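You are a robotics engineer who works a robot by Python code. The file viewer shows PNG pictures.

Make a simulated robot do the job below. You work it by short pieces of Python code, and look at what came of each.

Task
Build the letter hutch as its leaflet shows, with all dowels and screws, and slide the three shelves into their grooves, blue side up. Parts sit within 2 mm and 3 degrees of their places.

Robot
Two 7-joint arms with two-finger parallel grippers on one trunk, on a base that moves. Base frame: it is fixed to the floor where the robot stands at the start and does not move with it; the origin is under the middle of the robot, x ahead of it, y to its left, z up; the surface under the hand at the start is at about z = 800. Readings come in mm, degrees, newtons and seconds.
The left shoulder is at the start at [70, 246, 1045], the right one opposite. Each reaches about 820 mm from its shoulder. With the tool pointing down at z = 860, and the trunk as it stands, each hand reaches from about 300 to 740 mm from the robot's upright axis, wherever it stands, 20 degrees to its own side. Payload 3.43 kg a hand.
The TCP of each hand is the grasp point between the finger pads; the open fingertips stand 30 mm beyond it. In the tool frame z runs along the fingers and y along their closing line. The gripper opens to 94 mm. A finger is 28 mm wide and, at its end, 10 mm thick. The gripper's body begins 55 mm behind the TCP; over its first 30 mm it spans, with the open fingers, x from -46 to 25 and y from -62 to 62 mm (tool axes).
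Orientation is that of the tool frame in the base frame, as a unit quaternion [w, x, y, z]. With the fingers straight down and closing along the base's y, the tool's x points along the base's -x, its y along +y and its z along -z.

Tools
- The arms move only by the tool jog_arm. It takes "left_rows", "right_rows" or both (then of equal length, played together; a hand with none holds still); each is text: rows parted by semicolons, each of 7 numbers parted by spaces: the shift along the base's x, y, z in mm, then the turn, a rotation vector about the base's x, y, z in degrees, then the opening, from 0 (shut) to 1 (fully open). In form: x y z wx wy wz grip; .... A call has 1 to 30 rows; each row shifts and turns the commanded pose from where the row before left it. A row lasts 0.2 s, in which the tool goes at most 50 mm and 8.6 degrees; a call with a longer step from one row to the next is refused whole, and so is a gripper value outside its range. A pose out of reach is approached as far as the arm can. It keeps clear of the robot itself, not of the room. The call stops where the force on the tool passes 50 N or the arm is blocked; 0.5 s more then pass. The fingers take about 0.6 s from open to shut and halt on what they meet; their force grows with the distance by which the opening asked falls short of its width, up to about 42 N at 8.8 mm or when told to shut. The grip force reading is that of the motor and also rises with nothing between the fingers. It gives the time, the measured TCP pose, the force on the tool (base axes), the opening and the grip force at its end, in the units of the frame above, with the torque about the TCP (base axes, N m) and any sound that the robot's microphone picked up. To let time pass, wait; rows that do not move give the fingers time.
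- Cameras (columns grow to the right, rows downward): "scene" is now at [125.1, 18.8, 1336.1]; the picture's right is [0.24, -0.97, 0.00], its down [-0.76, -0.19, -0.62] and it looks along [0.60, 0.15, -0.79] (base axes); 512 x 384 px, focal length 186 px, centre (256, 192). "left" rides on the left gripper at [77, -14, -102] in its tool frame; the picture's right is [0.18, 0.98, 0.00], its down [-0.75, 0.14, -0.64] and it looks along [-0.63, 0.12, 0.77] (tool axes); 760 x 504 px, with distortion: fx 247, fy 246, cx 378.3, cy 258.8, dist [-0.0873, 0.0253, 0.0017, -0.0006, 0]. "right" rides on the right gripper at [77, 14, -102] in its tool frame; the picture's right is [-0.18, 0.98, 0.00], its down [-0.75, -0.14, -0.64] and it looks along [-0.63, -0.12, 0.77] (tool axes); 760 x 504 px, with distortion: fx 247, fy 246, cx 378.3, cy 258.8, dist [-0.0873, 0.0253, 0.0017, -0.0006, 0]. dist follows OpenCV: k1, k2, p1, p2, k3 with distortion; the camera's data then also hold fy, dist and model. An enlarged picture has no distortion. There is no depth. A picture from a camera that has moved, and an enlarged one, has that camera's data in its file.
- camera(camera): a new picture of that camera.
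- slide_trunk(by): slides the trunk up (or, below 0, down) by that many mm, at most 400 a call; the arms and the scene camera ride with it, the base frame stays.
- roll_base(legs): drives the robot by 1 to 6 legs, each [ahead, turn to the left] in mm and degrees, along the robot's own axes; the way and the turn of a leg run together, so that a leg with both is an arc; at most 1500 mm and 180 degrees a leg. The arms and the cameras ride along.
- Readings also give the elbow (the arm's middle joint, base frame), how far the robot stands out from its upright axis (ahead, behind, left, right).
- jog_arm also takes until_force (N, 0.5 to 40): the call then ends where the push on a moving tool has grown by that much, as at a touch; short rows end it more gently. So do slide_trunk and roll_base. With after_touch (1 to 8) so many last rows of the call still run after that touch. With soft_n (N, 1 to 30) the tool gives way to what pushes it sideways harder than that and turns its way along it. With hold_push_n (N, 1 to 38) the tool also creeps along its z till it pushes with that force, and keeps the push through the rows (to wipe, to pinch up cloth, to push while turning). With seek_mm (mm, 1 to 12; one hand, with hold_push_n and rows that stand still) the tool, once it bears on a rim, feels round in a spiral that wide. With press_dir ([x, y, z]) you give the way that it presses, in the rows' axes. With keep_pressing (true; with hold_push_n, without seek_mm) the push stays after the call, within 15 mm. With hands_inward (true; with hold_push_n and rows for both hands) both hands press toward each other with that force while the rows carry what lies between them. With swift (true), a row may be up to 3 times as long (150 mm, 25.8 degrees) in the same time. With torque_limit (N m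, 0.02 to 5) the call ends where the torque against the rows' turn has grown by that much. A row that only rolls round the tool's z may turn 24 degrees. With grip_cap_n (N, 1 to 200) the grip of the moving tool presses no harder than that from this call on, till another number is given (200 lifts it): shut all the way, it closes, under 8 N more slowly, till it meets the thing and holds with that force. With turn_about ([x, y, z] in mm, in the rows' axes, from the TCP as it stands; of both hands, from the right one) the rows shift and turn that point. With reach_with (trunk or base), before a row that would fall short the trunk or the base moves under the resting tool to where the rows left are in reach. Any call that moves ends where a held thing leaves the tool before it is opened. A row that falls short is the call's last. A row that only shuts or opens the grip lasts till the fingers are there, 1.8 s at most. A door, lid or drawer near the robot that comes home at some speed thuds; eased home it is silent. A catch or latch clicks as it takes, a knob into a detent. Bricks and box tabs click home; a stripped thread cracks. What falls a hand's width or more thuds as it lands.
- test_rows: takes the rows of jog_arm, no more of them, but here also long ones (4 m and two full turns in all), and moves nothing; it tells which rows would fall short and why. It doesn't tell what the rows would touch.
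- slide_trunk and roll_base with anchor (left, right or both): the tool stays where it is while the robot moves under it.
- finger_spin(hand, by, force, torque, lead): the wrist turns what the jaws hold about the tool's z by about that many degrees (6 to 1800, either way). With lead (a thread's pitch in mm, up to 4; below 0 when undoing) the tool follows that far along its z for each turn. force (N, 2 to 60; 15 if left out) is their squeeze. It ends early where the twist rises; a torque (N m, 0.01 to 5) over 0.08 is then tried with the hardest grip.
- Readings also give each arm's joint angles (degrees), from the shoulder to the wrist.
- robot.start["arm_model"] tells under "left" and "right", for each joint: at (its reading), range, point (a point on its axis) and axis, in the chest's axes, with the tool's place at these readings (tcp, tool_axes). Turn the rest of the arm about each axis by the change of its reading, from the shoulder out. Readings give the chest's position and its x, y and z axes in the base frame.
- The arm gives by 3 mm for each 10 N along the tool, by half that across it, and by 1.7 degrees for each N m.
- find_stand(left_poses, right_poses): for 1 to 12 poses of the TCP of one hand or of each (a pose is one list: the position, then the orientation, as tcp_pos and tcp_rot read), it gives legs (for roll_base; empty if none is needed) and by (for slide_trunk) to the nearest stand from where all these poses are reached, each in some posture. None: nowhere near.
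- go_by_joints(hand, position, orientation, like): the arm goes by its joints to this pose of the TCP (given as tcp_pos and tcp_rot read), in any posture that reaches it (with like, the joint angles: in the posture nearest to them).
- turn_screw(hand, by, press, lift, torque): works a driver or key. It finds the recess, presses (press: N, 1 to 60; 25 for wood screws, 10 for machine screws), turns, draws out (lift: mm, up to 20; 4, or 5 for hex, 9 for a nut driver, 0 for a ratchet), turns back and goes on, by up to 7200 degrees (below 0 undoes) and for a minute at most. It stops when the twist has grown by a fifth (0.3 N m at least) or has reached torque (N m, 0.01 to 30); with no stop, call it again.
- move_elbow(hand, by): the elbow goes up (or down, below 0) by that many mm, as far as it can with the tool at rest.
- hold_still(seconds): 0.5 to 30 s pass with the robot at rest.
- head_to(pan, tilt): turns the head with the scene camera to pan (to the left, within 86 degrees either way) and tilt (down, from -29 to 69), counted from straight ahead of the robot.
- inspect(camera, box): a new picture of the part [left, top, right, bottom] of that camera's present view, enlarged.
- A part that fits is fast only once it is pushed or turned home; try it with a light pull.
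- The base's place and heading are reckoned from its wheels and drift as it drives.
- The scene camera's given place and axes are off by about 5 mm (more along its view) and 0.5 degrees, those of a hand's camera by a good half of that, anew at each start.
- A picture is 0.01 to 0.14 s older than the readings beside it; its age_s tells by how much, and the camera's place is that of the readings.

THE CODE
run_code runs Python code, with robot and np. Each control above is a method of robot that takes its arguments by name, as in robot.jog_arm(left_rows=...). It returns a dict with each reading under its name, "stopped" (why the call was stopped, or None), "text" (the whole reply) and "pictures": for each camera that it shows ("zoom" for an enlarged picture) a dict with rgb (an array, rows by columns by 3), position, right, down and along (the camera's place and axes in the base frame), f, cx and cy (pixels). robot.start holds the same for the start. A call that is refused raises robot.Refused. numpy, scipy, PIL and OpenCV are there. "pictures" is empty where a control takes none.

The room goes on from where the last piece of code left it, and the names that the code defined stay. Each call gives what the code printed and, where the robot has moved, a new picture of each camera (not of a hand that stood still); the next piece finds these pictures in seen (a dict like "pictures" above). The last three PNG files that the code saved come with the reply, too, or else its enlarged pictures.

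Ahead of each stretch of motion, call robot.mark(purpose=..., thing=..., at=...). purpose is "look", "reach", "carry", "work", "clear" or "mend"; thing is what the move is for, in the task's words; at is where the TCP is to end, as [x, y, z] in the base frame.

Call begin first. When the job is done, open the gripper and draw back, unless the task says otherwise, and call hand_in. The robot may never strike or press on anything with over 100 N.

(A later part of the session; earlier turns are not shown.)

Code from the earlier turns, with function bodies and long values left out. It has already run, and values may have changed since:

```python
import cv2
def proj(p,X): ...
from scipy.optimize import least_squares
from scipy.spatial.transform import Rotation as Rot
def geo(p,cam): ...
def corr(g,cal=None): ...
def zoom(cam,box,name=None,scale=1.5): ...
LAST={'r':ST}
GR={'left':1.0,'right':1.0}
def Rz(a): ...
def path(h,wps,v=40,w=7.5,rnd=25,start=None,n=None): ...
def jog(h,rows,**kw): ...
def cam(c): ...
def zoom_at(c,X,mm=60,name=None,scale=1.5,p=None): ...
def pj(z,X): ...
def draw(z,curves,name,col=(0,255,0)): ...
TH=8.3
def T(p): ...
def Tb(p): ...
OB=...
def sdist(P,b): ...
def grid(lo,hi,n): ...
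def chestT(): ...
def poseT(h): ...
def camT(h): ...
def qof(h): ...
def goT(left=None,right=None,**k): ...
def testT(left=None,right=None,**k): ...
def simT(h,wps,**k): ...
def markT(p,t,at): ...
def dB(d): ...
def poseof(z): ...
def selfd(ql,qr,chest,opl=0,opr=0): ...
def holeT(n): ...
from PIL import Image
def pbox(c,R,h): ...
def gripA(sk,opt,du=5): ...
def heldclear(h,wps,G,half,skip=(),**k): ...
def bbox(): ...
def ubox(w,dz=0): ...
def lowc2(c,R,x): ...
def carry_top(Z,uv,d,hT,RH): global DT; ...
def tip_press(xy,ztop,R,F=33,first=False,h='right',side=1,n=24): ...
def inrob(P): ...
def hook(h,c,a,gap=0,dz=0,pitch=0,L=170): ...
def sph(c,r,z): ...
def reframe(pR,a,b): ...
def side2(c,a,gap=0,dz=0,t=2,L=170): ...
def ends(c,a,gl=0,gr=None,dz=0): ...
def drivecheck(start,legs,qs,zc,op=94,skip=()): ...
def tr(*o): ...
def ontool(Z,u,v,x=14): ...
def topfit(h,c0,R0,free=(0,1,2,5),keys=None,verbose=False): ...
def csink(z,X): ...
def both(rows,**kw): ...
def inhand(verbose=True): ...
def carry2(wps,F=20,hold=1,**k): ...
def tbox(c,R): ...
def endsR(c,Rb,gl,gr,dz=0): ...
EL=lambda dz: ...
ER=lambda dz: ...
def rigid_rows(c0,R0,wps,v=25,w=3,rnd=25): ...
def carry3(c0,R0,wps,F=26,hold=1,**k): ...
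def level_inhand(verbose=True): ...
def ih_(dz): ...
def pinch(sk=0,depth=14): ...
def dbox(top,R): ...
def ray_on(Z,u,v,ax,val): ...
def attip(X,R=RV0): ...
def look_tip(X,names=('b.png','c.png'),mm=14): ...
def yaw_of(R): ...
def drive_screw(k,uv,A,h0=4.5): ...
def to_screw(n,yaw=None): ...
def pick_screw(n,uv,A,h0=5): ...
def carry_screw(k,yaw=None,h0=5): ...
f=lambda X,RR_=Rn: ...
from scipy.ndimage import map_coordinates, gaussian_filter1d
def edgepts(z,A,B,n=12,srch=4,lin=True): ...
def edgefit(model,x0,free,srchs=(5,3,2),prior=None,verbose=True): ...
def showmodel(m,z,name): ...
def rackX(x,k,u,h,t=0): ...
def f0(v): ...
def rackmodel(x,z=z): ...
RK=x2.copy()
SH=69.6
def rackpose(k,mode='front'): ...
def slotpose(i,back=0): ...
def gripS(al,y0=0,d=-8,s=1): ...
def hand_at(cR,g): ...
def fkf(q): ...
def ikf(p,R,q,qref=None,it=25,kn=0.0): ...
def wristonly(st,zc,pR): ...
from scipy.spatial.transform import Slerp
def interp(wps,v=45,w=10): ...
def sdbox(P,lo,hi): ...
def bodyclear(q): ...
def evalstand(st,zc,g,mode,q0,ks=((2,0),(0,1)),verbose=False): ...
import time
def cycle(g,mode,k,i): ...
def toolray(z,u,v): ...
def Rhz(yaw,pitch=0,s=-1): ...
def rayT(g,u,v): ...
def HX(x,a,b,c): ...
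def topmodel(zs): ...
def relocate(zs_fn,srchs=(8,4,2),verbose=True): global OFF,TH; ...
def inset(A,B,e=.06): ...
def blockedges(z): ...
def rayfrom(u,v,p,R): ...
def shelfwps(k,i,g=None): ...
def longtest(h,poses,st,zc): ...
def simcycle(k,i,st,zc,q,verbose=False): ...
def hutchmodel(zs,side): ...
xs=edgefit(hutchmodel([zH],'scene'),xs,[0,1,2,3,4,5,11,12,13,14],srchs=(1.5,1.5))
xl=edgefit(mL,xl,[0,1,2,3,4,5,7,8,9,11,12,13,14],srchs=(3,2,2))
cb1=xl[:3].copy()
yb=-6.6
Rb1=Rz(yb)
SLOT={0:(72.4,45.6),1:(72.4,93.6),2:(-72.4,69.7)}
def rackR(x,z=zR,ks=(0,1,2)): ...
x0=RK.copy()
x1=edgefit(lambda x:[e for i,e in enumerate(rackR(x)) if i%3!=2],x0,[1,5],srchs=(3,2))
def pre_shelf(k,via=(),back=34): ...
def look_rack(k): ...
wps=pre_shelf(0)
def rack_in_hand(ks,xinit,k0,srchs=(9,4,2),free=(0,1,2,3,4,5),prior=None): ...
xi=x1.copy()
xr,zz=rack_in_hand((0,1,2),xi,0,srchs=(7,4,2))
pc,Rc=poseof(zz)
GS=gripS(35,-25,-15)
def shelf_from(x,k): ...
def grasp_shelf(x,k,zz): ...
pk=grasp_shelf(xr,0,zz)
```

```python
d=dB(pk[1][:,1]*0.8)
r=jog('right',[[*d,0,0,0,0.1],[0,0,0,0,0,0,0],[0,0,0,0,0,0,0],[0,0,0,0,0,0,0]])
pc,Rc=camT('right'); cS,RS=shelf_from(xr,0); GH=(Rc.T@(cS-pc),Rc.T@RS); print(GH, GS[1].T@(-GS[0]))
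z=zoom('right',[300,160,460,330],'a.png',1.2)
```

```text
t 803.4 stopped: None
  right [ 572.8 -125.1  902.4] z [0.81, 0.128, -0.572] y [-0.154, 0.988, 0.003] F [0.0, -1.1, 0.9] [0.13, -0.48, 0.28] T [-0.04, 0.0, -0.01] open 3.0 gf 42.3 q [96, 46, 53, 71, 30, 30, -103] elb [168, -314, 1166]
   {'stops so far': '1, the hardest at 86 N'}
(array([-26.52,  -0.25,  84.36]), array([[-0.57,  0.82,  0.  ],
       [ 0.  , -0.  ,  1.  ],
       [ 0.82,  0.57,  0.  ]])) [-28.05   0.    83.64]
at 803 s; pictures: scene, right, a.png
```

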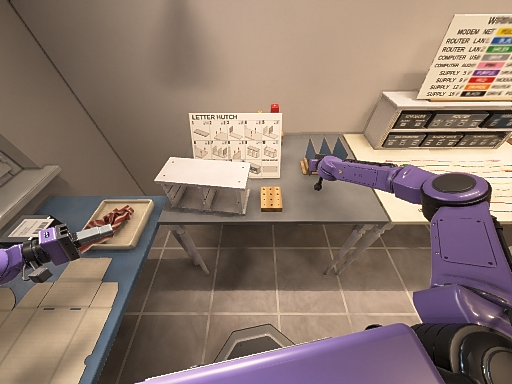

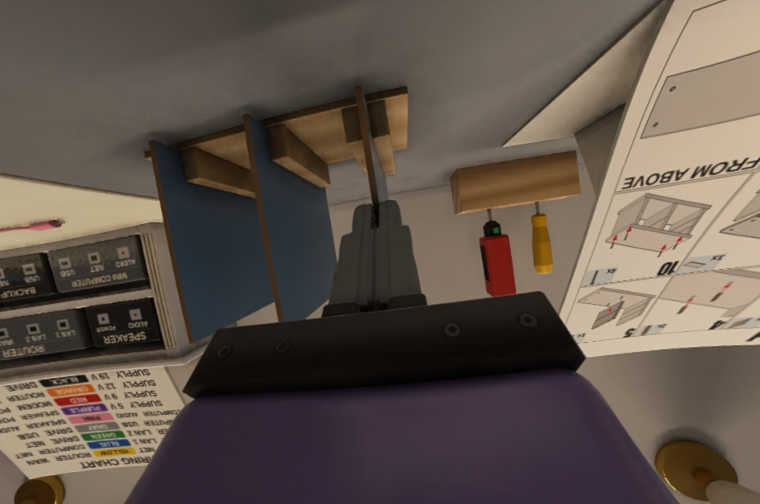

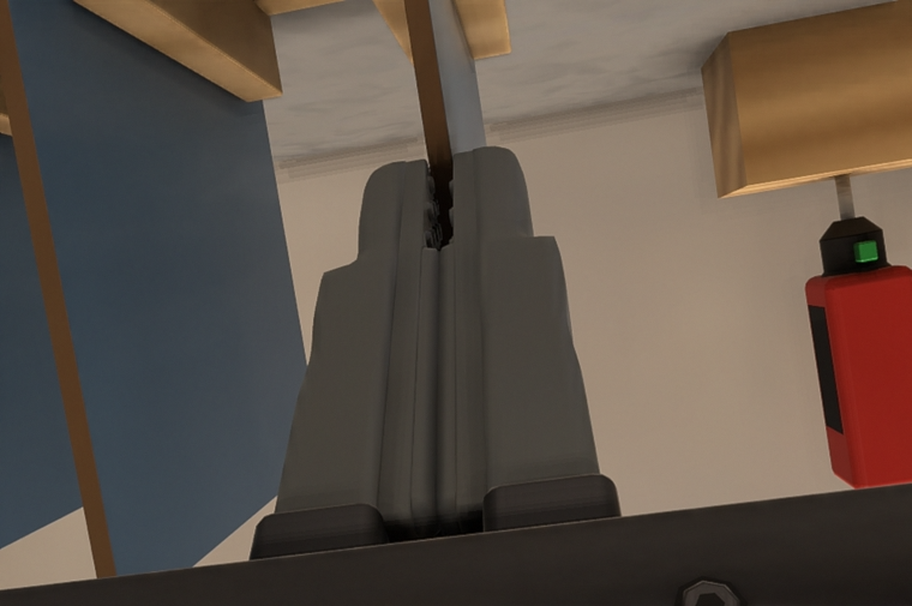

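```python
def setgrip(GH):
    p=-GH[1].T@GH[0]; z=GH[1].T[:,2]; al=np.degrees(np.arctan2(z[1],z[0])); return gripS(al,p[1],p[0]+SH)
GA=setgrip(GH); print(GA)
def carrywps(i,g,p,R,back=147):
    s0=hand_at(slotpose(i,back),g); Rh=s0[1]
    sl=Slerp([0,1],Rot.from_matrix([R,Rh])); hx=lambda a,b,z:np.r_[(cb1+Rb1@[a,b,0])[:2],z]
    y=SLOT[i][0]+g[0][1]; z=s0[0][2]
    w=[(np.array([430,p[1]+15,940]),sl(.25).as_matrix()),(np.array([245,-125,915]),sl(.8).as_matrix()),(hx(-262,-255,(z+905)/2),Rh),(hx(-254,y-40,z),Rh),s0]
    return w
def heldS(wps,g,**k):
    st,o=path('right',wps,start=(*poseT('right'),GR['right']),**k); sp=grid((-SH,-SH,-2),(SH,SH,2),(8,8,2))
    return [min((round(float(sdist(p+((sp-g[0])@g[1])@R.T,OB[n]).min())),n) for n in('hutch','block','leaflet','table')) for p,R,_ in o]
p,R=poseT('right'); up=(p+[-10,0,34],R)
w=[up]+carrywps(0,GA,p,R)
print(heldS(w,GA,v=32,w=6.5,rnd=25)); qq,_=simT('right',w,op=4,skip=('rack',),v=32,w=6.5); print(testT(right=w,v=32,w=6.5))
print(selfd(qof('left'),qq,chestT()))
markT('carry','shelf',hand_at(slotpose(0,0),GA)[0])
r=goT(right=[(p+[-3,0,14],R),up],v=20,rnd=5)
z=zoom('right',[300,60,460,230],'a.png',1.2)
```

```text
(array([-84.28, -26.77,   0.  ]), array([[-0.57,  0.  ,  0.82],
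       [ 0.82, -0.  ,  0.57],
       [ 0.  ,  1.  ,  0.  ]]))
[(13, 'table'), (33, 'table'), (39, 'table'), (42, 'table'), (46, 'table'), (49, 'table'), (51, 'table'), (54, 'table'), (52, 'block'), (44, 'block'), (42, 'block'), (45, 'block'), (51, 'block'), (53, 'block'), (53, 'block'), (52, 'block'), (45, 'hutch'), (23, 'hutch'), (27, 'hutch'), (37, 'hutch'), (37, 'hutch'), (36, 'hutch'), (35, 'hutch'), (34, 'hutch'), (33, 'hutch'), (32, 'hutch'), (31, 'hutch'), (25, 'hutch'), (13, 'hutch'), (7, 'hutch')]
0 [ 551. -209.  912.] [  98   46   53   73   31   31 -104] e0.0 sw61 [(78, 'cam', 'table'), (94, 'fing', 'table'), (121, 'body', 'table')]
3 [ 478. -201.  938.] [101  63  57  96  20  36 -94] e0.0 sw72 [(102, 'cam', 'table'), (117, 'fing', 'table'), (132, 'body', 'table')]
6 [ 395. -181.  935.] [ 93  78  64 115   1  34 -68] e0.0 sw78 [(107, 'cam', 'table'), (108, 'body', 'table'), (111, 'fing', 'table')]
9 [ 323. -154.  926.] [ 82  85  66 127 -33  35 -28] e0.0 sw79 [(93, 'body', 'table'), (101, 'fing', 'table'), (125, 'fing', 'block')]
12 [ 252. -126.  916.] [ 73  86  61 135 -68  50   3] e0.0 sw77 [(109, 'fing', 'table'), (117, 'body', 'table'), (135, 'fing', 'block')]
15 [196. -56. 902.] [ 63  70  60 137 -80  76  -3] e0.0 sw86 [(130, 'fing', 'table'), (155, 'fing', 'block'), (156, 'body', 'table')]
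18 [143.  21. 887.] [ 50  50  64 131 -91  96 -12] e0.0 sw109 [(167, 'fing', 'table'), (195, 'fing', 'hutch'), (201, 'fing', 'block')]
21 [145. 111. 878.] [ 47  31  71 119 -86 100 -19] e0.0 sw117 [(161, 'fing', 'table'), (175, 'fing', 'hutch'), (200, 'body', 'table')]
24 [158. 204. 871.] [ 47  14  75 103 -79  98 -19] e0.0 sw119 [(146, 'fing', 'table'), (172, 'fing', 'hutch'), (185, 'body', 'table')]
27 [177. 295. 864.] [ 47  -3  78  81 -73  91 -14] e0.0 sw119 [(126, 'fing', 'table'), (164, 'cam', 'blue'), (164, 'fing', 'hutch')]
29 [198. 327. 864.] [ 47 -10  80  70 -69  85 -10] e0.0 sw118 [(107, 'fing', 'table'), (137, 'cam', 'blue'), (142, 'cam', 'tray')]
worst ((78, 'cam', 'table'), 0)
every row is in reach
[(145, 'fing', 'cam'), (166, 'body', 'cam'), (167, 'fing', 'body'), (169, 'cam', 'cam')]
t 804.6 stopped: None
  right [ 562.6 -125.4  937.2] z [0.809, 0.13, -0.574] y [-0.155, 0.988, 0.005] F [0.8, -0.3, -0.3]  T [-0.03, 0.03, -0.01] open 3.0 gf 42.0 q [101, 49, 53, 77, 32, 34, -108] elb [162, -333, 1183]
   {'stops so far': '1, the hardest at 86 N'}
at 805 s; pictures: scene, right, a.png
```

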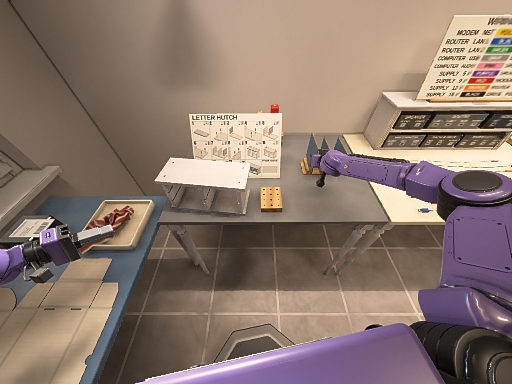

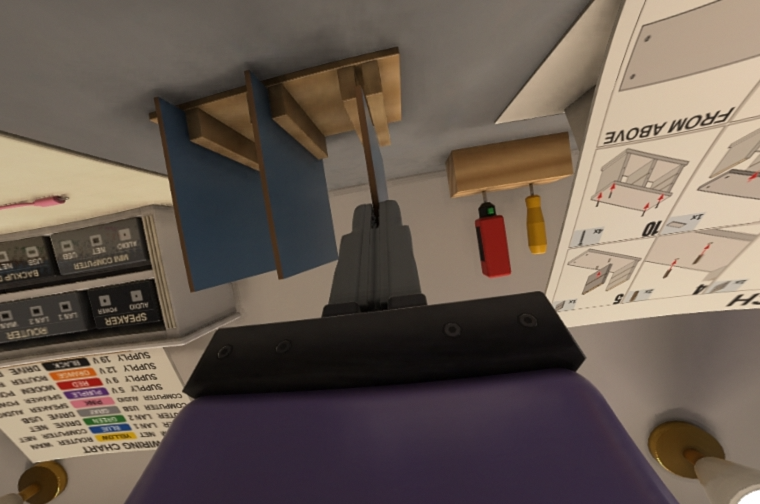

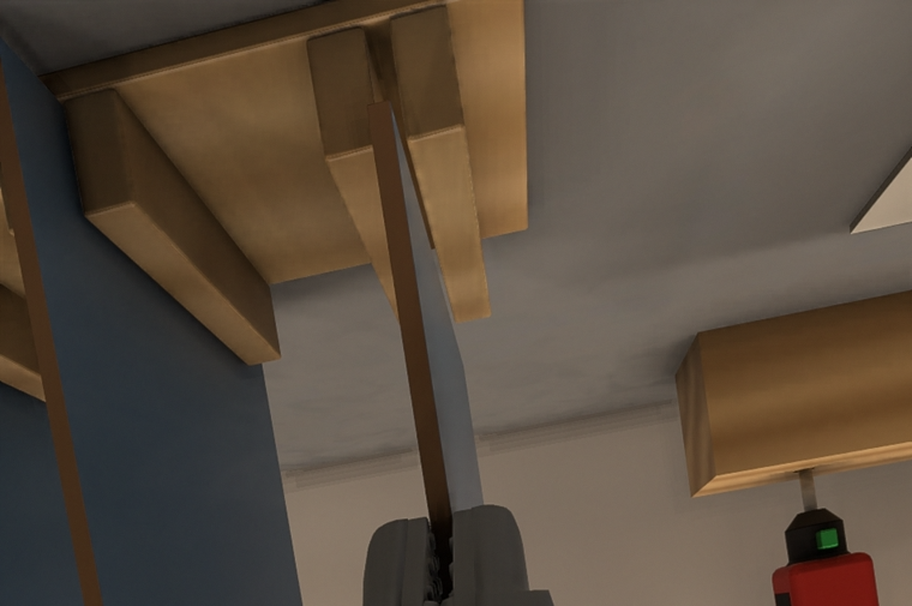

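```python
def SX(c,R,a,b,t): return c+R@np.array([a*SH,b*SH,t*2.0])
def shelfwire(c,R):
    o=[]
    for t in(1,-1): o.append(np.array([Tb(SX(c,R,a,b,t)) for a,b in((-1,-1),(-1,1),(1,1),(1,-1),(-1,-1))]))
    return o
z=zoom('right',[300,60,460,230],None,1.2); pc,Rc=poseof(z); cS=pc+Rc@GH[0]; RS=Rc@GH[1]
draw(z,shelfwire(cS,RS),'a.png')
z2=zoom_at('scene',Tb(cS),200,None,2); draw(z2,shelfwire(cS,RS),'b.png')
```

```text
at 805 s; pictures: a.png, b.png
```

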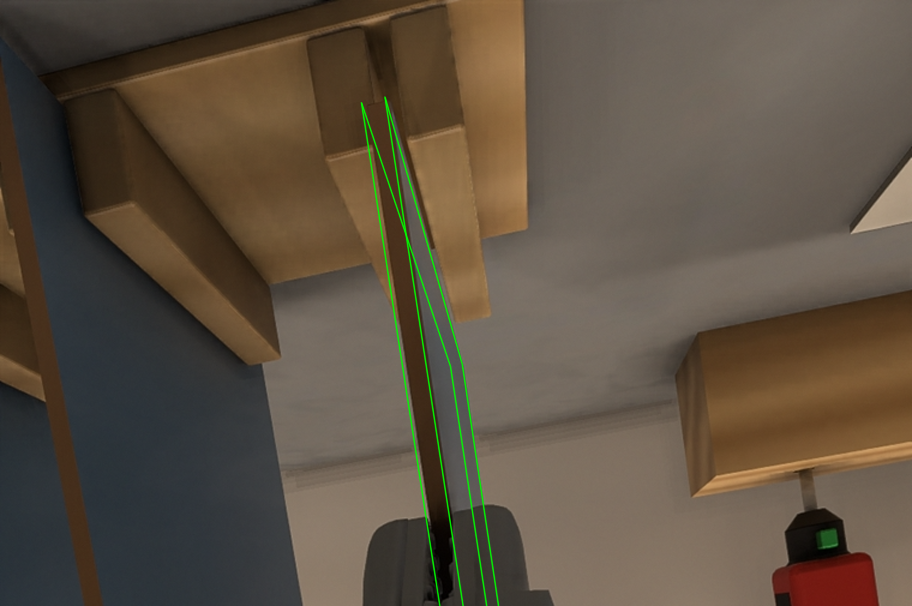

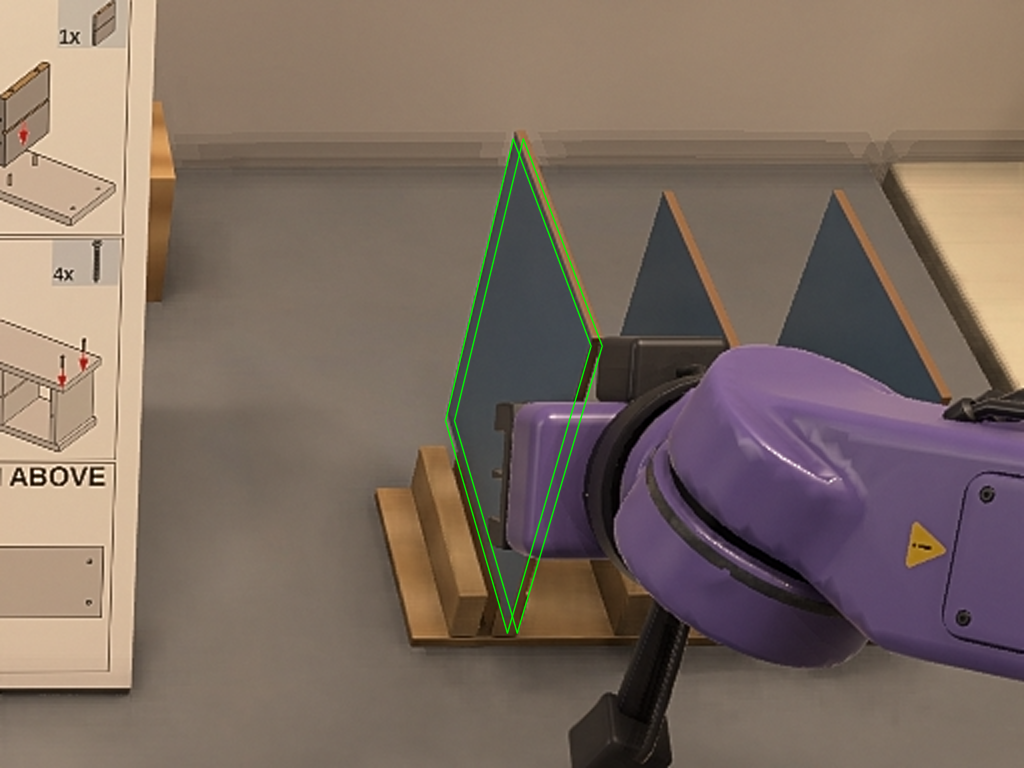

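```python
p,R=poseT('right'); w=carrywps(0,GA,p,R,back=150)
print(min(heldS(w,GA,v=32,w=6.5,rnd=25)[:-3]))
r=goT(right=w,v=32,w=6.5,hold=1)
def views(i,names=('a.png','b.png','c.png')):
    pc,Rc=camT('right'); cS=pc+Rc@GH[0]; RS=Rc@GH[1]; b,h=SLOT[i]
    zs=[zoom_at('scene',Tb(cb1+Rb1@[-105,b,h]),200,None,2),zoom_at('left',Tb(cb1+Rb1@[-80,b-50,h]),100,None,1.3),zoom_at('right',Tb(cb1+Rb1@[-75,b+60,h]),60,None,1.3)]
    for z,n in zip(zs,names): draw(z,shelfwire(cS,RS),n)
    return zs,cS,RS
zs,cS,RS=views(0)
```

```text
(23, 'hutch')
t 810.7 stopped: None
  right [140.2 356.3 863.8] z [0.804, 0.594, -0.001] y [-0.001, 0.002, 1.0] F [-0.5, 0.5, -1.1]  T [0.03, 0.05, -0.03] open 2.9 gf 42.4 q [48, -9, 79, 71, -69, 86, -10] elb [66, -64, 964]
   {'stops so far': '1, the hardest at 86 N'}
at 811 s; pictures: scene, right, a.png, b.png, c.png
```

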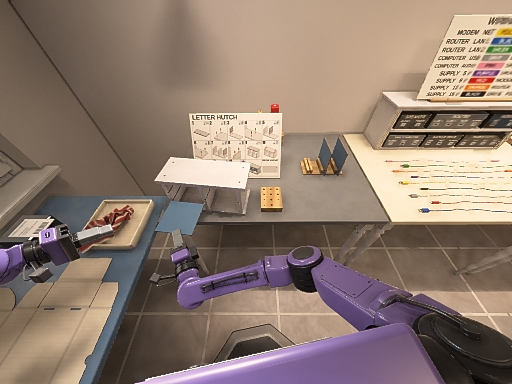

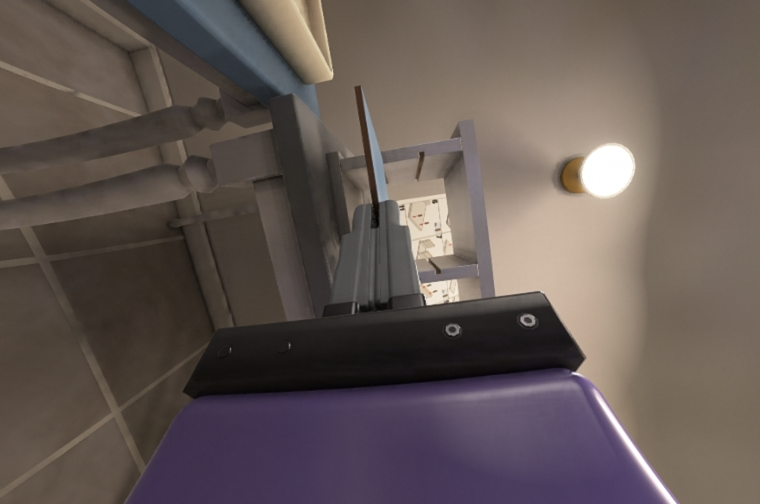

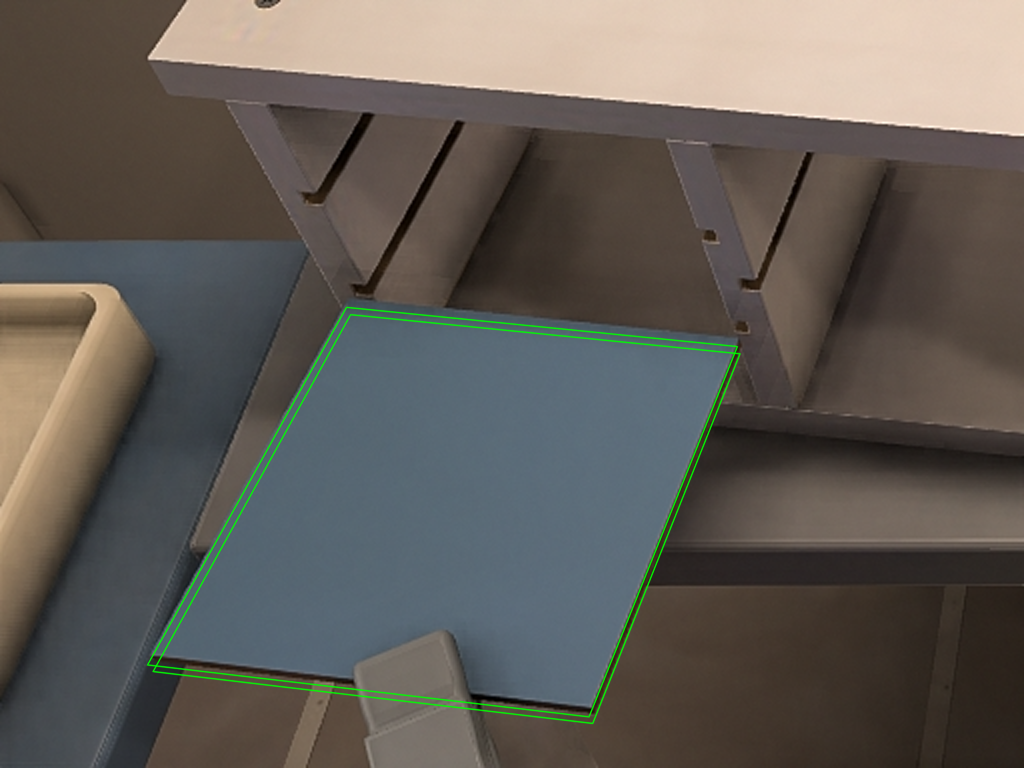

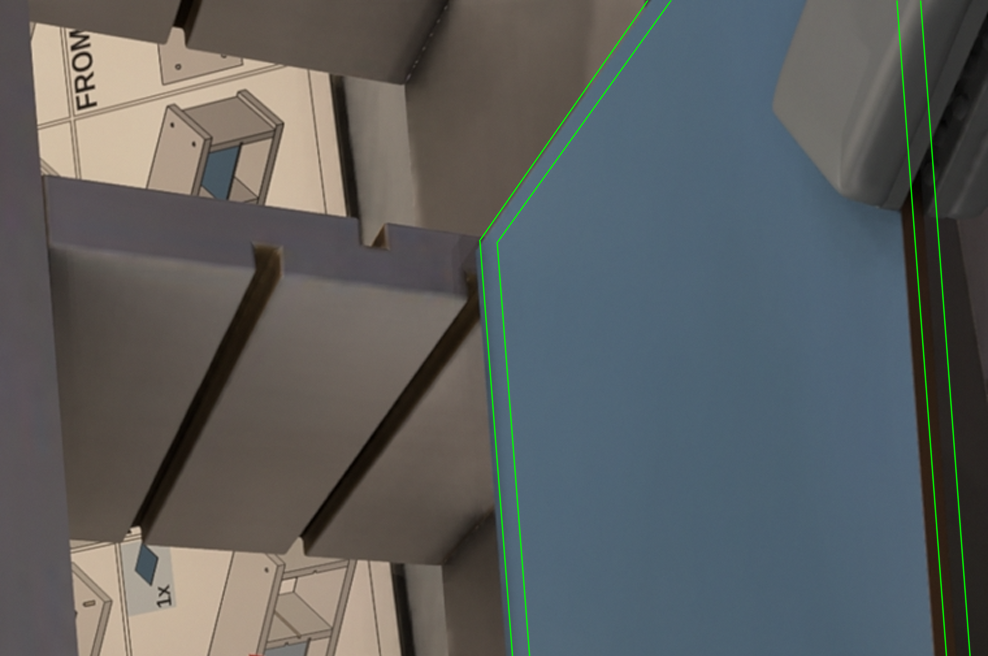

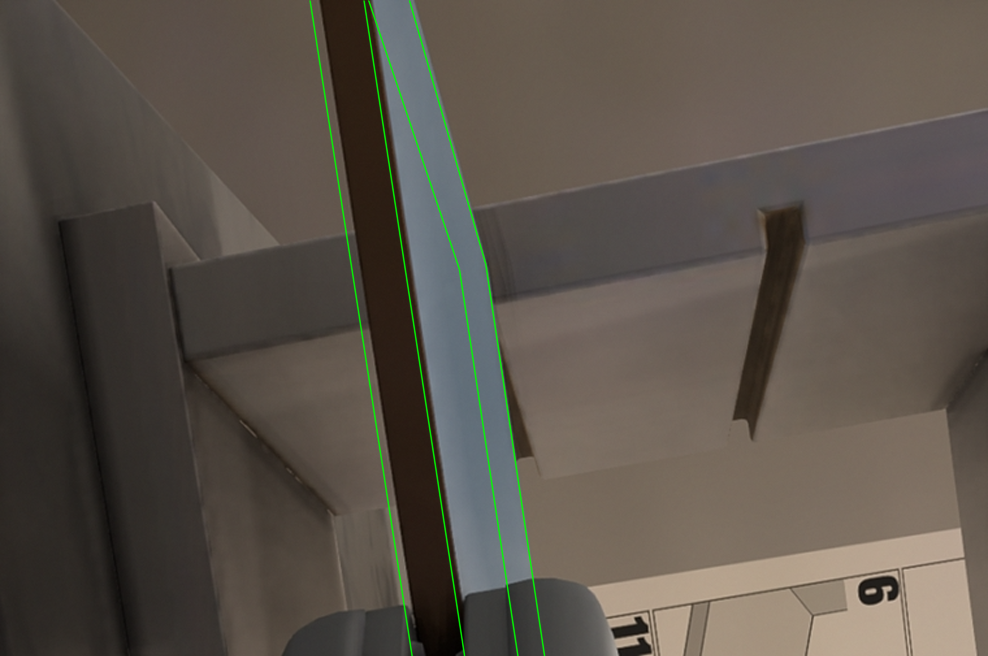

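```python
def crop(z,X,half,name,k=6):
    u,v=pj(z,Tb(X))[0]/z['s']; im=Image.fromarray(z['rgb']).crop((int(u-half),int(v-half*.75),int(u+half),int(v+half*.75)))
    im=Image.fromarray(np.clip((np.array(im)/255.)**0.7*330,0,255).astype(np.uint8)); im.resize((im.width*k,im.height*k),Image.BICUBIC).save(name)
crop(zs[2],cb1+Rb1@[-66,139,93.6],70,'a.png'); crop(zs[1],cb1+Rb1@[-66,3,83],90,'b.png',5)
zr2=zoom_at('right',Tb(cb1+Rb1@[-70,0,110]),60,'c.png',1.3)
```

```text
at 811 s; pictures: a.png, b.png, c.png
```

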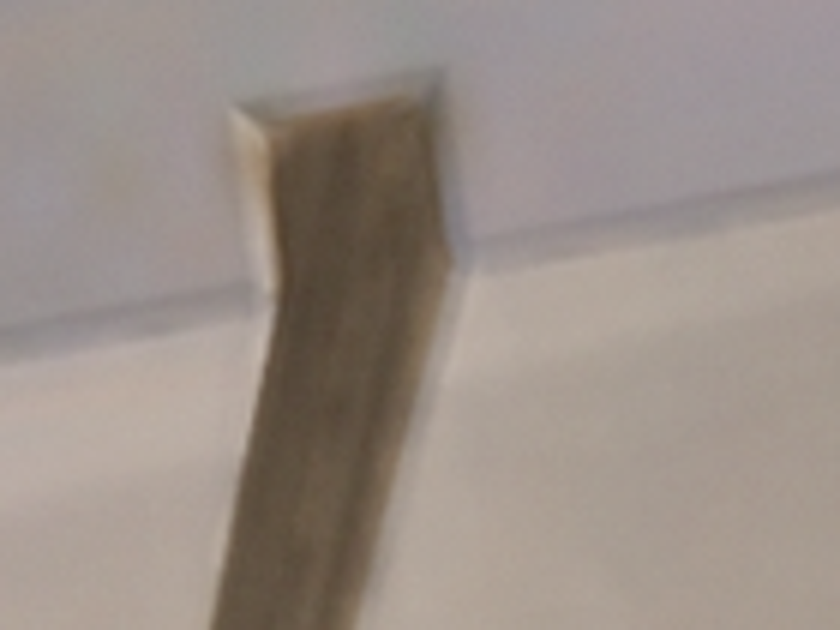

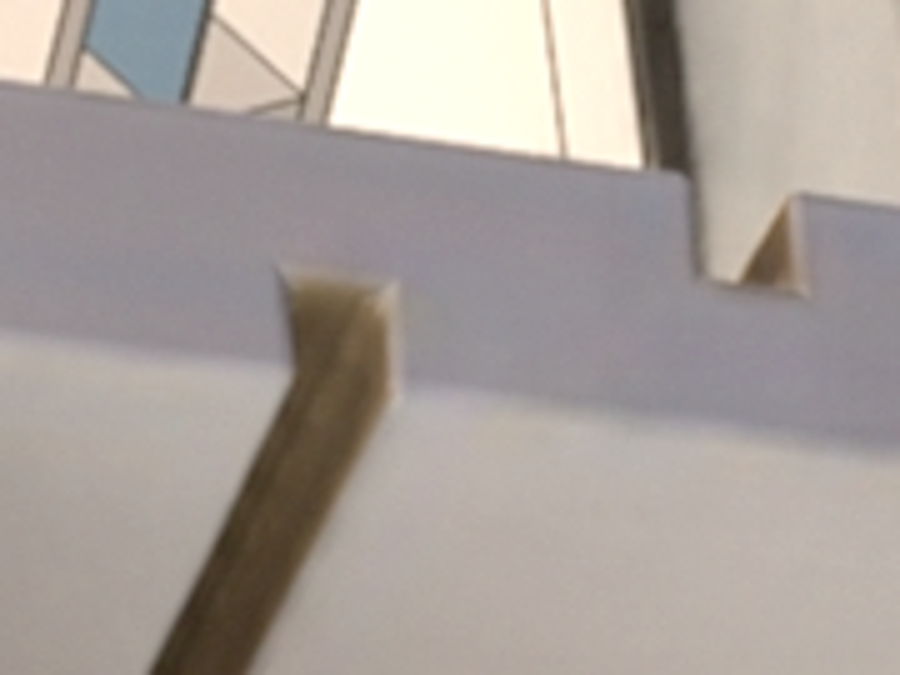

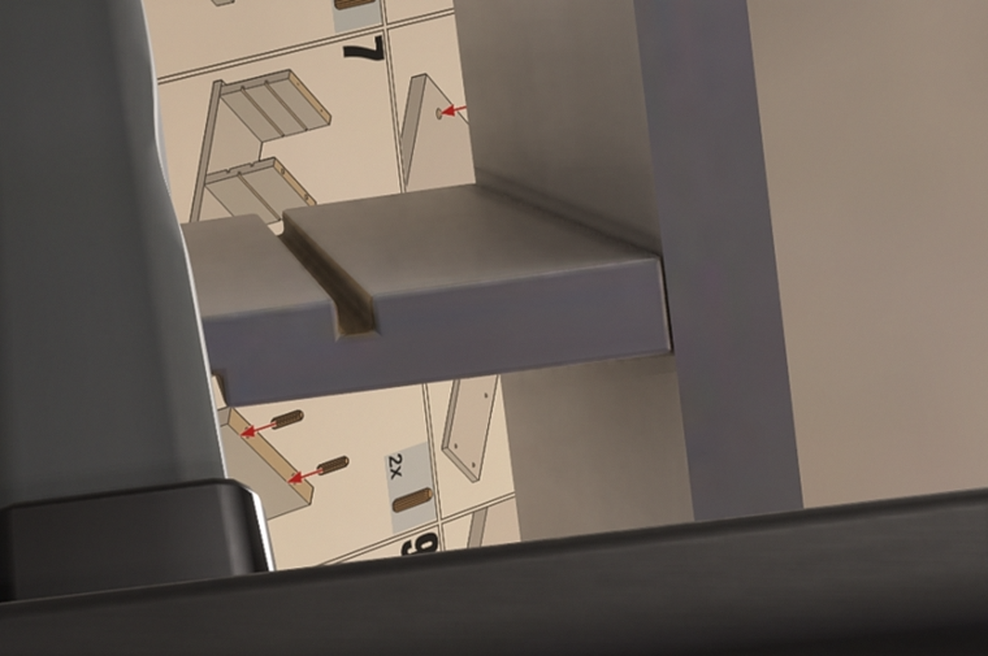

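```python
DN=['D','W','H','t','ys','g0','g1','g2','gw','Du','tt','tb','nd']
DIM=np.array([70,170,139.5,15,144.8,45.7,93.7,69.7,5.6,69.8,15,15,5.2])
def hedges(d):
    D,W,H,t,ys,g0,g1,g2,gw,Du,tt,tb,nd=d; e=.25; h=t/2; E=[]
    for a in(-D,D): E.append(((a,-W,H+tt),(a,W,H+tt)))
    for b in(-W,W): E+=[((-D,b,H+tt),(D,b,H+tt)),((-D,b,H),(-D,b,H+tt))]
    E+=[((-D,-130,H),(-D,-12,H)),((-D,12,H),(-D,130,H)),((-D+e,-158,-tb+e),(-D+e,158,-tb+e))]
    G={(1,-1):(g0,g1),(0,1):(g0,g1),(0,-1):(g2,),(-1,1):(g2,),(1,1):(),(-1,-1):()}
    for (u,s),gs in G.items():
        b=u*ys+s*h; cuts=[4]+[c for g in gs for c in(g-5,g+5)]+[H-4]
        for a in(-Du+e,Du-e):
            for c0,c1 in zip(cuts[::2],cuts[1::2]): E.append(((a,b-s*e,c0),(a,b-s*e,c1)))
        for g in gs:
            E+=[((-64,b-s*e,g+k*gw/2),(64,b-s*e,g+k*gw/2)) for k in(1,-1)]
            E+=[((-Du+e,b-s*nd,g-1.8),(-Du+e,b-s*nd,g+1.8))]
            E+=[((-Du+e,b-s*1.2,g+k*gw/2),(-Du+e,b-s*4,g+k*gw/2)) for k in(1,-1)]
    return np.array(E,float)
def sedges():
    E=[]; C=[(-1,-1),(-1,1),(1,1),(1,-1)]
    for i in range(4):
        (a,b),(c,d)=C[i],C[(i+1)%4]
        for t in(2,-2): E.append(((a*SH,b*SH,t),(c*SH,d*SH,t)))
        E.append(((a*SH,b*SH,-1.2),(a*SH,b*SH,1.2)))
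    return np.array(E,float)
SE=sedges()
def hitbox(o,P,c,hs,R):
    o_=(o-c)@R; d=(P-o)@R; d=np.where(np.abs(d)<1e-9,1e-9,d); t0=(-hs-o_)/d; t1=(hs-o_)/d
    tn=np.minimum(t0,t1).max(1); tf=np.maximum(t0,t1).min(1); return (tn<tf)&(tf>0)&(tn<1)
def handboxes(h):
    p,R=camT(h); op=LAST['r'][h+'_opening']; f=lambda lo,hi:(p+R@((np.array(lo)+hi)/2),(np.array(hi)-lo)/2,R)
    return [f((-16,-op/2-14,7),np.array((16,op/2+14,31.5))),f((-17,-op/2-19,-55),np.array((17,op/2+19,9))),f((-48,-49,-100),np.array((27,49,-53))),f((-32,-45,-200),np.array((32,45,-100)))]
def rv(x): return Rot.from_rotvec(np.radians(x)).as_matrix()
def scenefit(shelves,cams,x0,free,srchs=(6,3,2),prior=None,draws=None,verbose=True,PH=None):
    """x: dims(13), hutch pose per camera (6 each), shelf poses in the hutch frame (6 each). cams: list of zoom lists"""
    x=np.array(x0,float); nc=len(cams); hb=handboxes('left')+handboxes('right'); s0=13+6*nc
    def edges(x):
        E=[hedges(x[:13])]
        for j in range(shelves): y=x[s0+6*j:s0+6*j+6]; E.append(SE@rv(y[3:]).T+y[:3])
        return np.concatenate(E)
    def world(x,i): y=x[13+6*i:19+6*i]; return y[:3],rv(y[3:])
    GE=[[corr(geo(z,z['cam'])) for z in zs] for zs in cams]; O=[T(g[0]['position']) for g in GE]
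    for sr in srchs:
        E=edges(x); obs=[]; D,W,H,t,ys=x[:5]; seg=[]
        for i,zs in enumerate(cams):
            c,R=world(x,i); ol=(O[i]-c)@R
            bs=[(np.array([0,0,H+7.5]),np.array([D,W,7.5])-.45,np.eye(3)),(np.array([0,0,-7.5]),np.array([D,162,7.5])-.7,np.eye(3))]+[(np.array([0,u*ys,H/2]),np.array([69.8-.7,t/2-.7,H/2]),np.eye(3)) for u in(-1,0,1)]
            bs+=[(x[s0+6*j:s0+6*j+3],np.array([SH,SH,2])-.25,rv(x[s0+6*j+3:s0+6*j+6])) for j in range(shelves)]
            sh=[(b[0],b[1]+1.5,b[2]) for b in bs[5:]]; nh=len(hedges(x[:13]))
            for k,(A,B) in enumerate(E):
                L=np.linalg.norm(B-A); n=max(int(L/5),1); ts=(np.arange(n)+.5)/n; P=A+(B-A)*ts[:,None]; ok=np.ones(n,bool); dd=(B-A)/L*min(2.5,L/4)
                for off in(-dd,dd):
                    for b in bs+(sh if k<nh else []): ok&=~hitbox(ol,P+off,*b)
                    for b in hb: ok&=~hitbox(O[i],(P+off)@R.T+c,*b)
                for Pk in P[ok]:
                    Xw=Pk@R.T+c; best=None
                    for z,g in zip(zs,GE[i]):
                        if (Tb(Xw)-g['position'])@g['along']<20: continue
                        uv=proj(g,Tb(Xw))[0]; Hh,Ww=z['rgb'].shape[:2]; m=min(uv[0],uv[1],Ww-uv[0],Hh-uv[1])
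                        if m>14 and(best is None or m>best[0]): best=(m,z,g,uv)
                    if best is None: continue
                    _,z,g,uv=best; d=proj(g,Tb(Xw+R@dd))[0]-uv; ln=np.linalg.norm(d)
                    if ln<0.8: continue
                    d/=ln; nn=np.array([-d[1],d[0]]); im=z.get('_lin')
                    if im is None: im=z['_lin']=(z['rgb']/255.)**2.2
                    s_=sr*(0.5 if z['cam']=='scene' else 1)+.5; o=np.arange(-s_-1.5,s_+1.51,.2); al=np.linspace(-1,1,5)*min(ln,5)
                    Q=uv+o[:,None,None]*nn+al[None,:,None]*d-0.5
                    pr=np.stack([map_coordinates(im[...,ch],[Q[...,1],Q[...,0]],order=1,mode='nearest').mean(1) for ch in range(3)],1)
                    gr=np.linalg.norm(gaussian_filter1d(pr,3,axis=0,order=1,mode='nearest'),axis=1)/(pr.mean()+.004)*5
                    j=int(np.argmax(gr*np.exp(-(o/s_)**2*1.0)))
                    while 0<j<len(o)-1 and max(gr[j-1],gr[j+1])>gr[j]: j+=1 if gr[j+1]>gr[j-1] else -1
                    if abs(o[j])>s_ or gr[j]<0.12: continue
                    w=np.clip(gr[max(j-6,0):j+7]-.5*gr[j],0,None); pu=uv+nn*(w@o[max(j-6,0):j+7]/w.sum())
                    dr=(pu[0]-g['cx'])/g['f']*g['right']+(pu[1]-g['cy'])/g['f']*g['down']+g['along']; dr=Rz(-TH)@dr/np.linalg.norm(dr)
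                    dist=np.linalg.norm(Xw-O[i]); sig=np.hypot(0.25/g['f'],0.15/dist)*np.sqrt(max(ok.sum(),2)/2)
                    obs.append((i,k,*dr,sig,dist)); seg.append((z,pu))
        ob=np.array(obs); ci=ob[:,0].astype(int); ki=ob[:,1].astype(int); free=list(free)
        def res(y):
            E=edges(y); r=np.zeros(len(ob))
            for i in range(nc):
                m=ci==i; c,R=world(y,i); A=E[ki[m],0]@R.T+c-O[i]; B=E[ki[m],1]@R.T+c-O[i]; n=np.cross(A,B); n/=np.linalg.norm(n,axis=1)[:,None]; r[m]=(n*ob[m,2:5]).sum(1)
            return r
        def f(v):
            y=x.copy(); y[free]=v; r=res(y)/ob[:,5]
            return r if prior is None else np.r_[r,((y-x0)/prior)[free]]
        s=least_squares(f,x[free],loss='cauchy',f_scale=0.7); x[free]=s.x
    sd=np.zeros(len(x)); sd[free]=np.sqrt(np.diag(np.linalg.pinv(s.jac.T@s.jac))); r=res(x)*ob[:,6]
    if verbose:
        print(' '.join('%s %.2f'%(n,v) for n,v in zip(DN,x)))
        for i in range(nc): print(cams[i][0]['cam'],x[13+6*i:19+6*i].round(2),'n',(ci==i).sum(),'med|r| %.2f'%np.median(np.abs(r[ci==i])))
        for j in range(shelves): print('shelf',x[s0+6*j:s0+6*j+6].round(2),'sd',sd[s0+6*j:s0+6*j+6].round(2))
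    for (i,j,name) in draws or []:
        z=cams[i][j]; c,R=world(x,i); im=cv2.resize(z['rgb'],None,fx=z['s'],fy=z['s'],interpolation=cv2.INTER_CUBIC).copy()
        for (zz,pu),e in zip(seg,r):
            if zz is z: cv2.circle(im,tuple(int(round(v*z['s']-.5)) for v in pu),2,(0,255,0) if abs(e)<.3 else (255,255,0) if abs(e)<.6 else (255,0,0),-1)
        Image.fromarray(im).save(name)
    return x
def shoot(i):
    b,h=SLOT[i]; hp=lambda *a:Tb(cb1+Rb1@np.array(a,float)); Ps,Pl,Pr=cam('scene'),cam('left'),cam('right')
    S=[zoom_at('scene',hp(*a),200,None,2,p=Ps) for a in((-115,b,h),(-20,75,110),(-20,-75,110))]
    L=[zoom_at('left',hp(*a),100,None,1.3,p=Pl) for a in((-60,-135,70),(-50,-10,70),(-50,80,70),(-150,b-50,h),(-150,b+45,h),(-200,b-60,h),(-200,b+40,h))]
    Rr=[zoom_at('right',hp(*a),60,None,1.3,p=Pr) for a in((-70,b+62,h+20),(-70,b+62,h-35),(-70,b+62,135),(-70,b-62,120),(-70,b,135),(-190,b+68,h))]
    return [[z for z in zs if z is not None] for zs in(S,L,Rr)]
C=shoot(0); pc,Rc=poseof(C[2][0]); cS=pc+Rc@GH[0]; RS=Rc@GH[1]
ys_=np.r_[Rb1.T@(cS-cb1),np.degrees(Rot.from_matrix(Rb1.T@RS).as_rotvec())]; ys_[2]+=0.5; print(ys_)
X0=np.r_[DIM,xs[:6],xl[:6],cb1,0,0,yb,ys_]
PR=np.r_[[1]*13,[5,5,5,.7,.7,.7]*3,[3,3,3,1,1,1]]
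t0=time.time()
X=scenefit(1,C,X0,range(13,37),srchs=(12,6,3),prior=PR,draws=[(0,0,'a.png'),(1,1,'b.png'),(2,0,'c.png')]); print(time.time()-t0)
```

```text
[-150.67   72.23   45.1    -0.25   -0.06   -0.15]
D 70.00 W 170.00 H 139.50 t 15.00 ys 144.80 g0 45.70 g1 93.70 g2 69.70 gw 5.60 Du 69.80 tt 15.00 tb 15.00 nd 5.20
scene [420.22 255.96 819.04  -0.29  -0.08  -6.61] n 595 med|r| 0.23
left [421.12 258.76 816.44   0.11  -0.08  -6.17] n 569 med|r| 0.15
right [419.59 256.56 815.63   0.05   0.19  -6.28] n 274 med|r| 0.08
shelf [-146.16   71.21   47.12   -0.04   -0.04   -0.34] sd [0.18 0.14 0.13 0.07 0.07 0.09]
20.600916624069214
at 811 s; pictures: a.png, b.png, c.png
```

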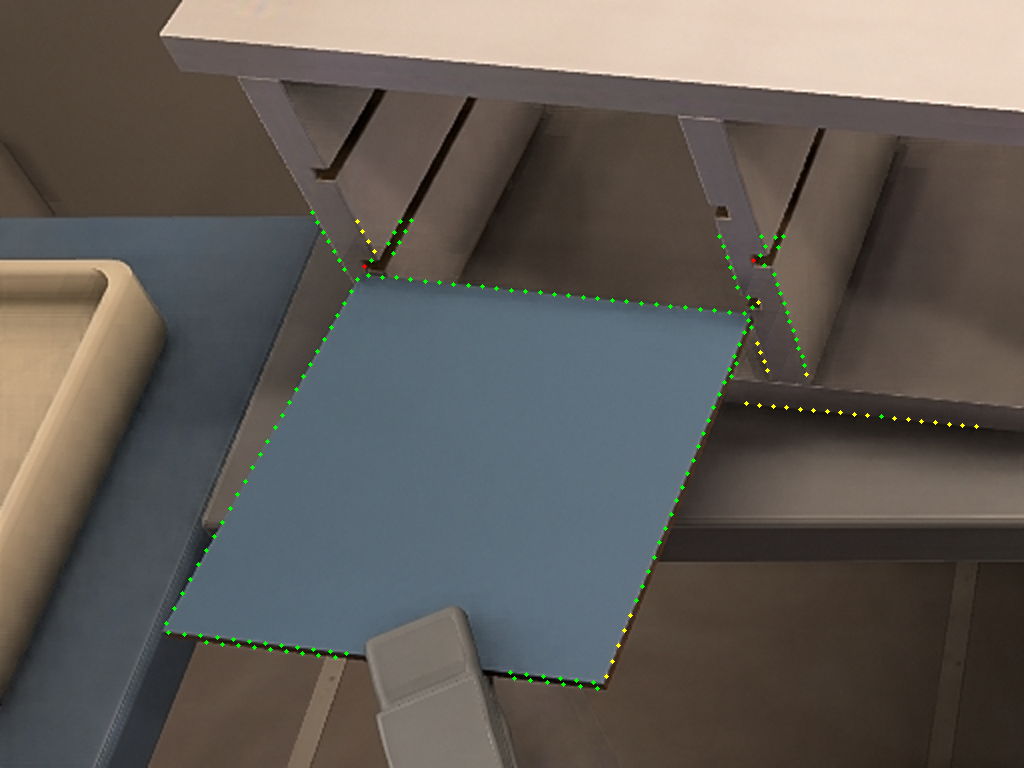

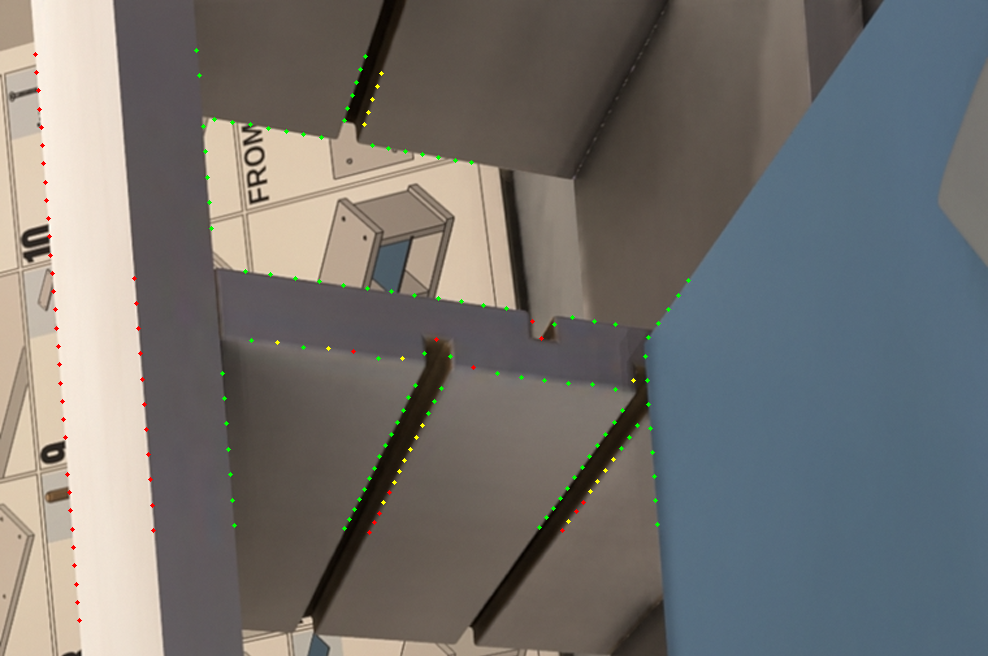

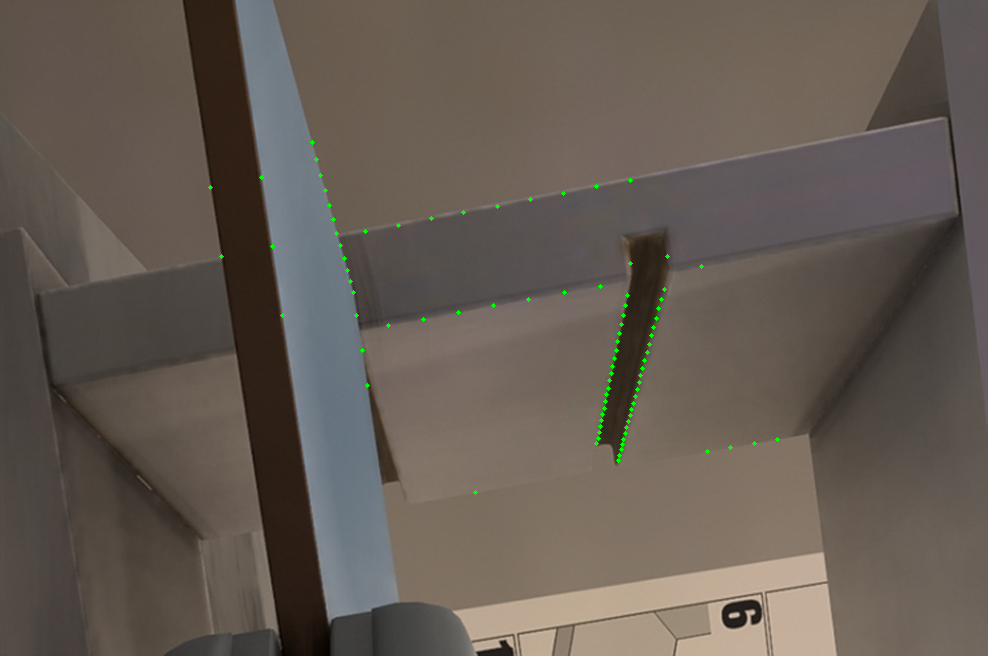

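```python
X1=X.copy(); X1[2]=140; X1[10]=15.3
X2=scenefit(1,C,X1,range(37),srchs=(8,4,3),prior=PR,draws=[(0,1,'a.png'),(1,1,'b.png'),(2,2,'c.png')])
```

```text
D 70.09 W 170.13 H 139.84 t 15.00 ys 144.50 g0 45.80 g1 93.82 g2 69.88 gw 5.85 Du 69.90 tt 16.01 tb 15.81 nd 5.95
scene [421.51 256.92 817.41  -0.05  -0.15  -6.47] n 597 med|r| 0.06
left [421.24 258.58 816.05   0.08  -0.04  -6.24] n 615 med|r| 0.05
right [419.06 256.71 815.42   0.02   0.16  -6.27] n 304 med|r| 0.05
shelf [-146.53   71.18   47.53   -0.04   -0.01   -0.31] sd [0.26 0.14 0.53 0.07 0.07 0.08]
at 811 s; pictures: a.png, b.png, c.png
```

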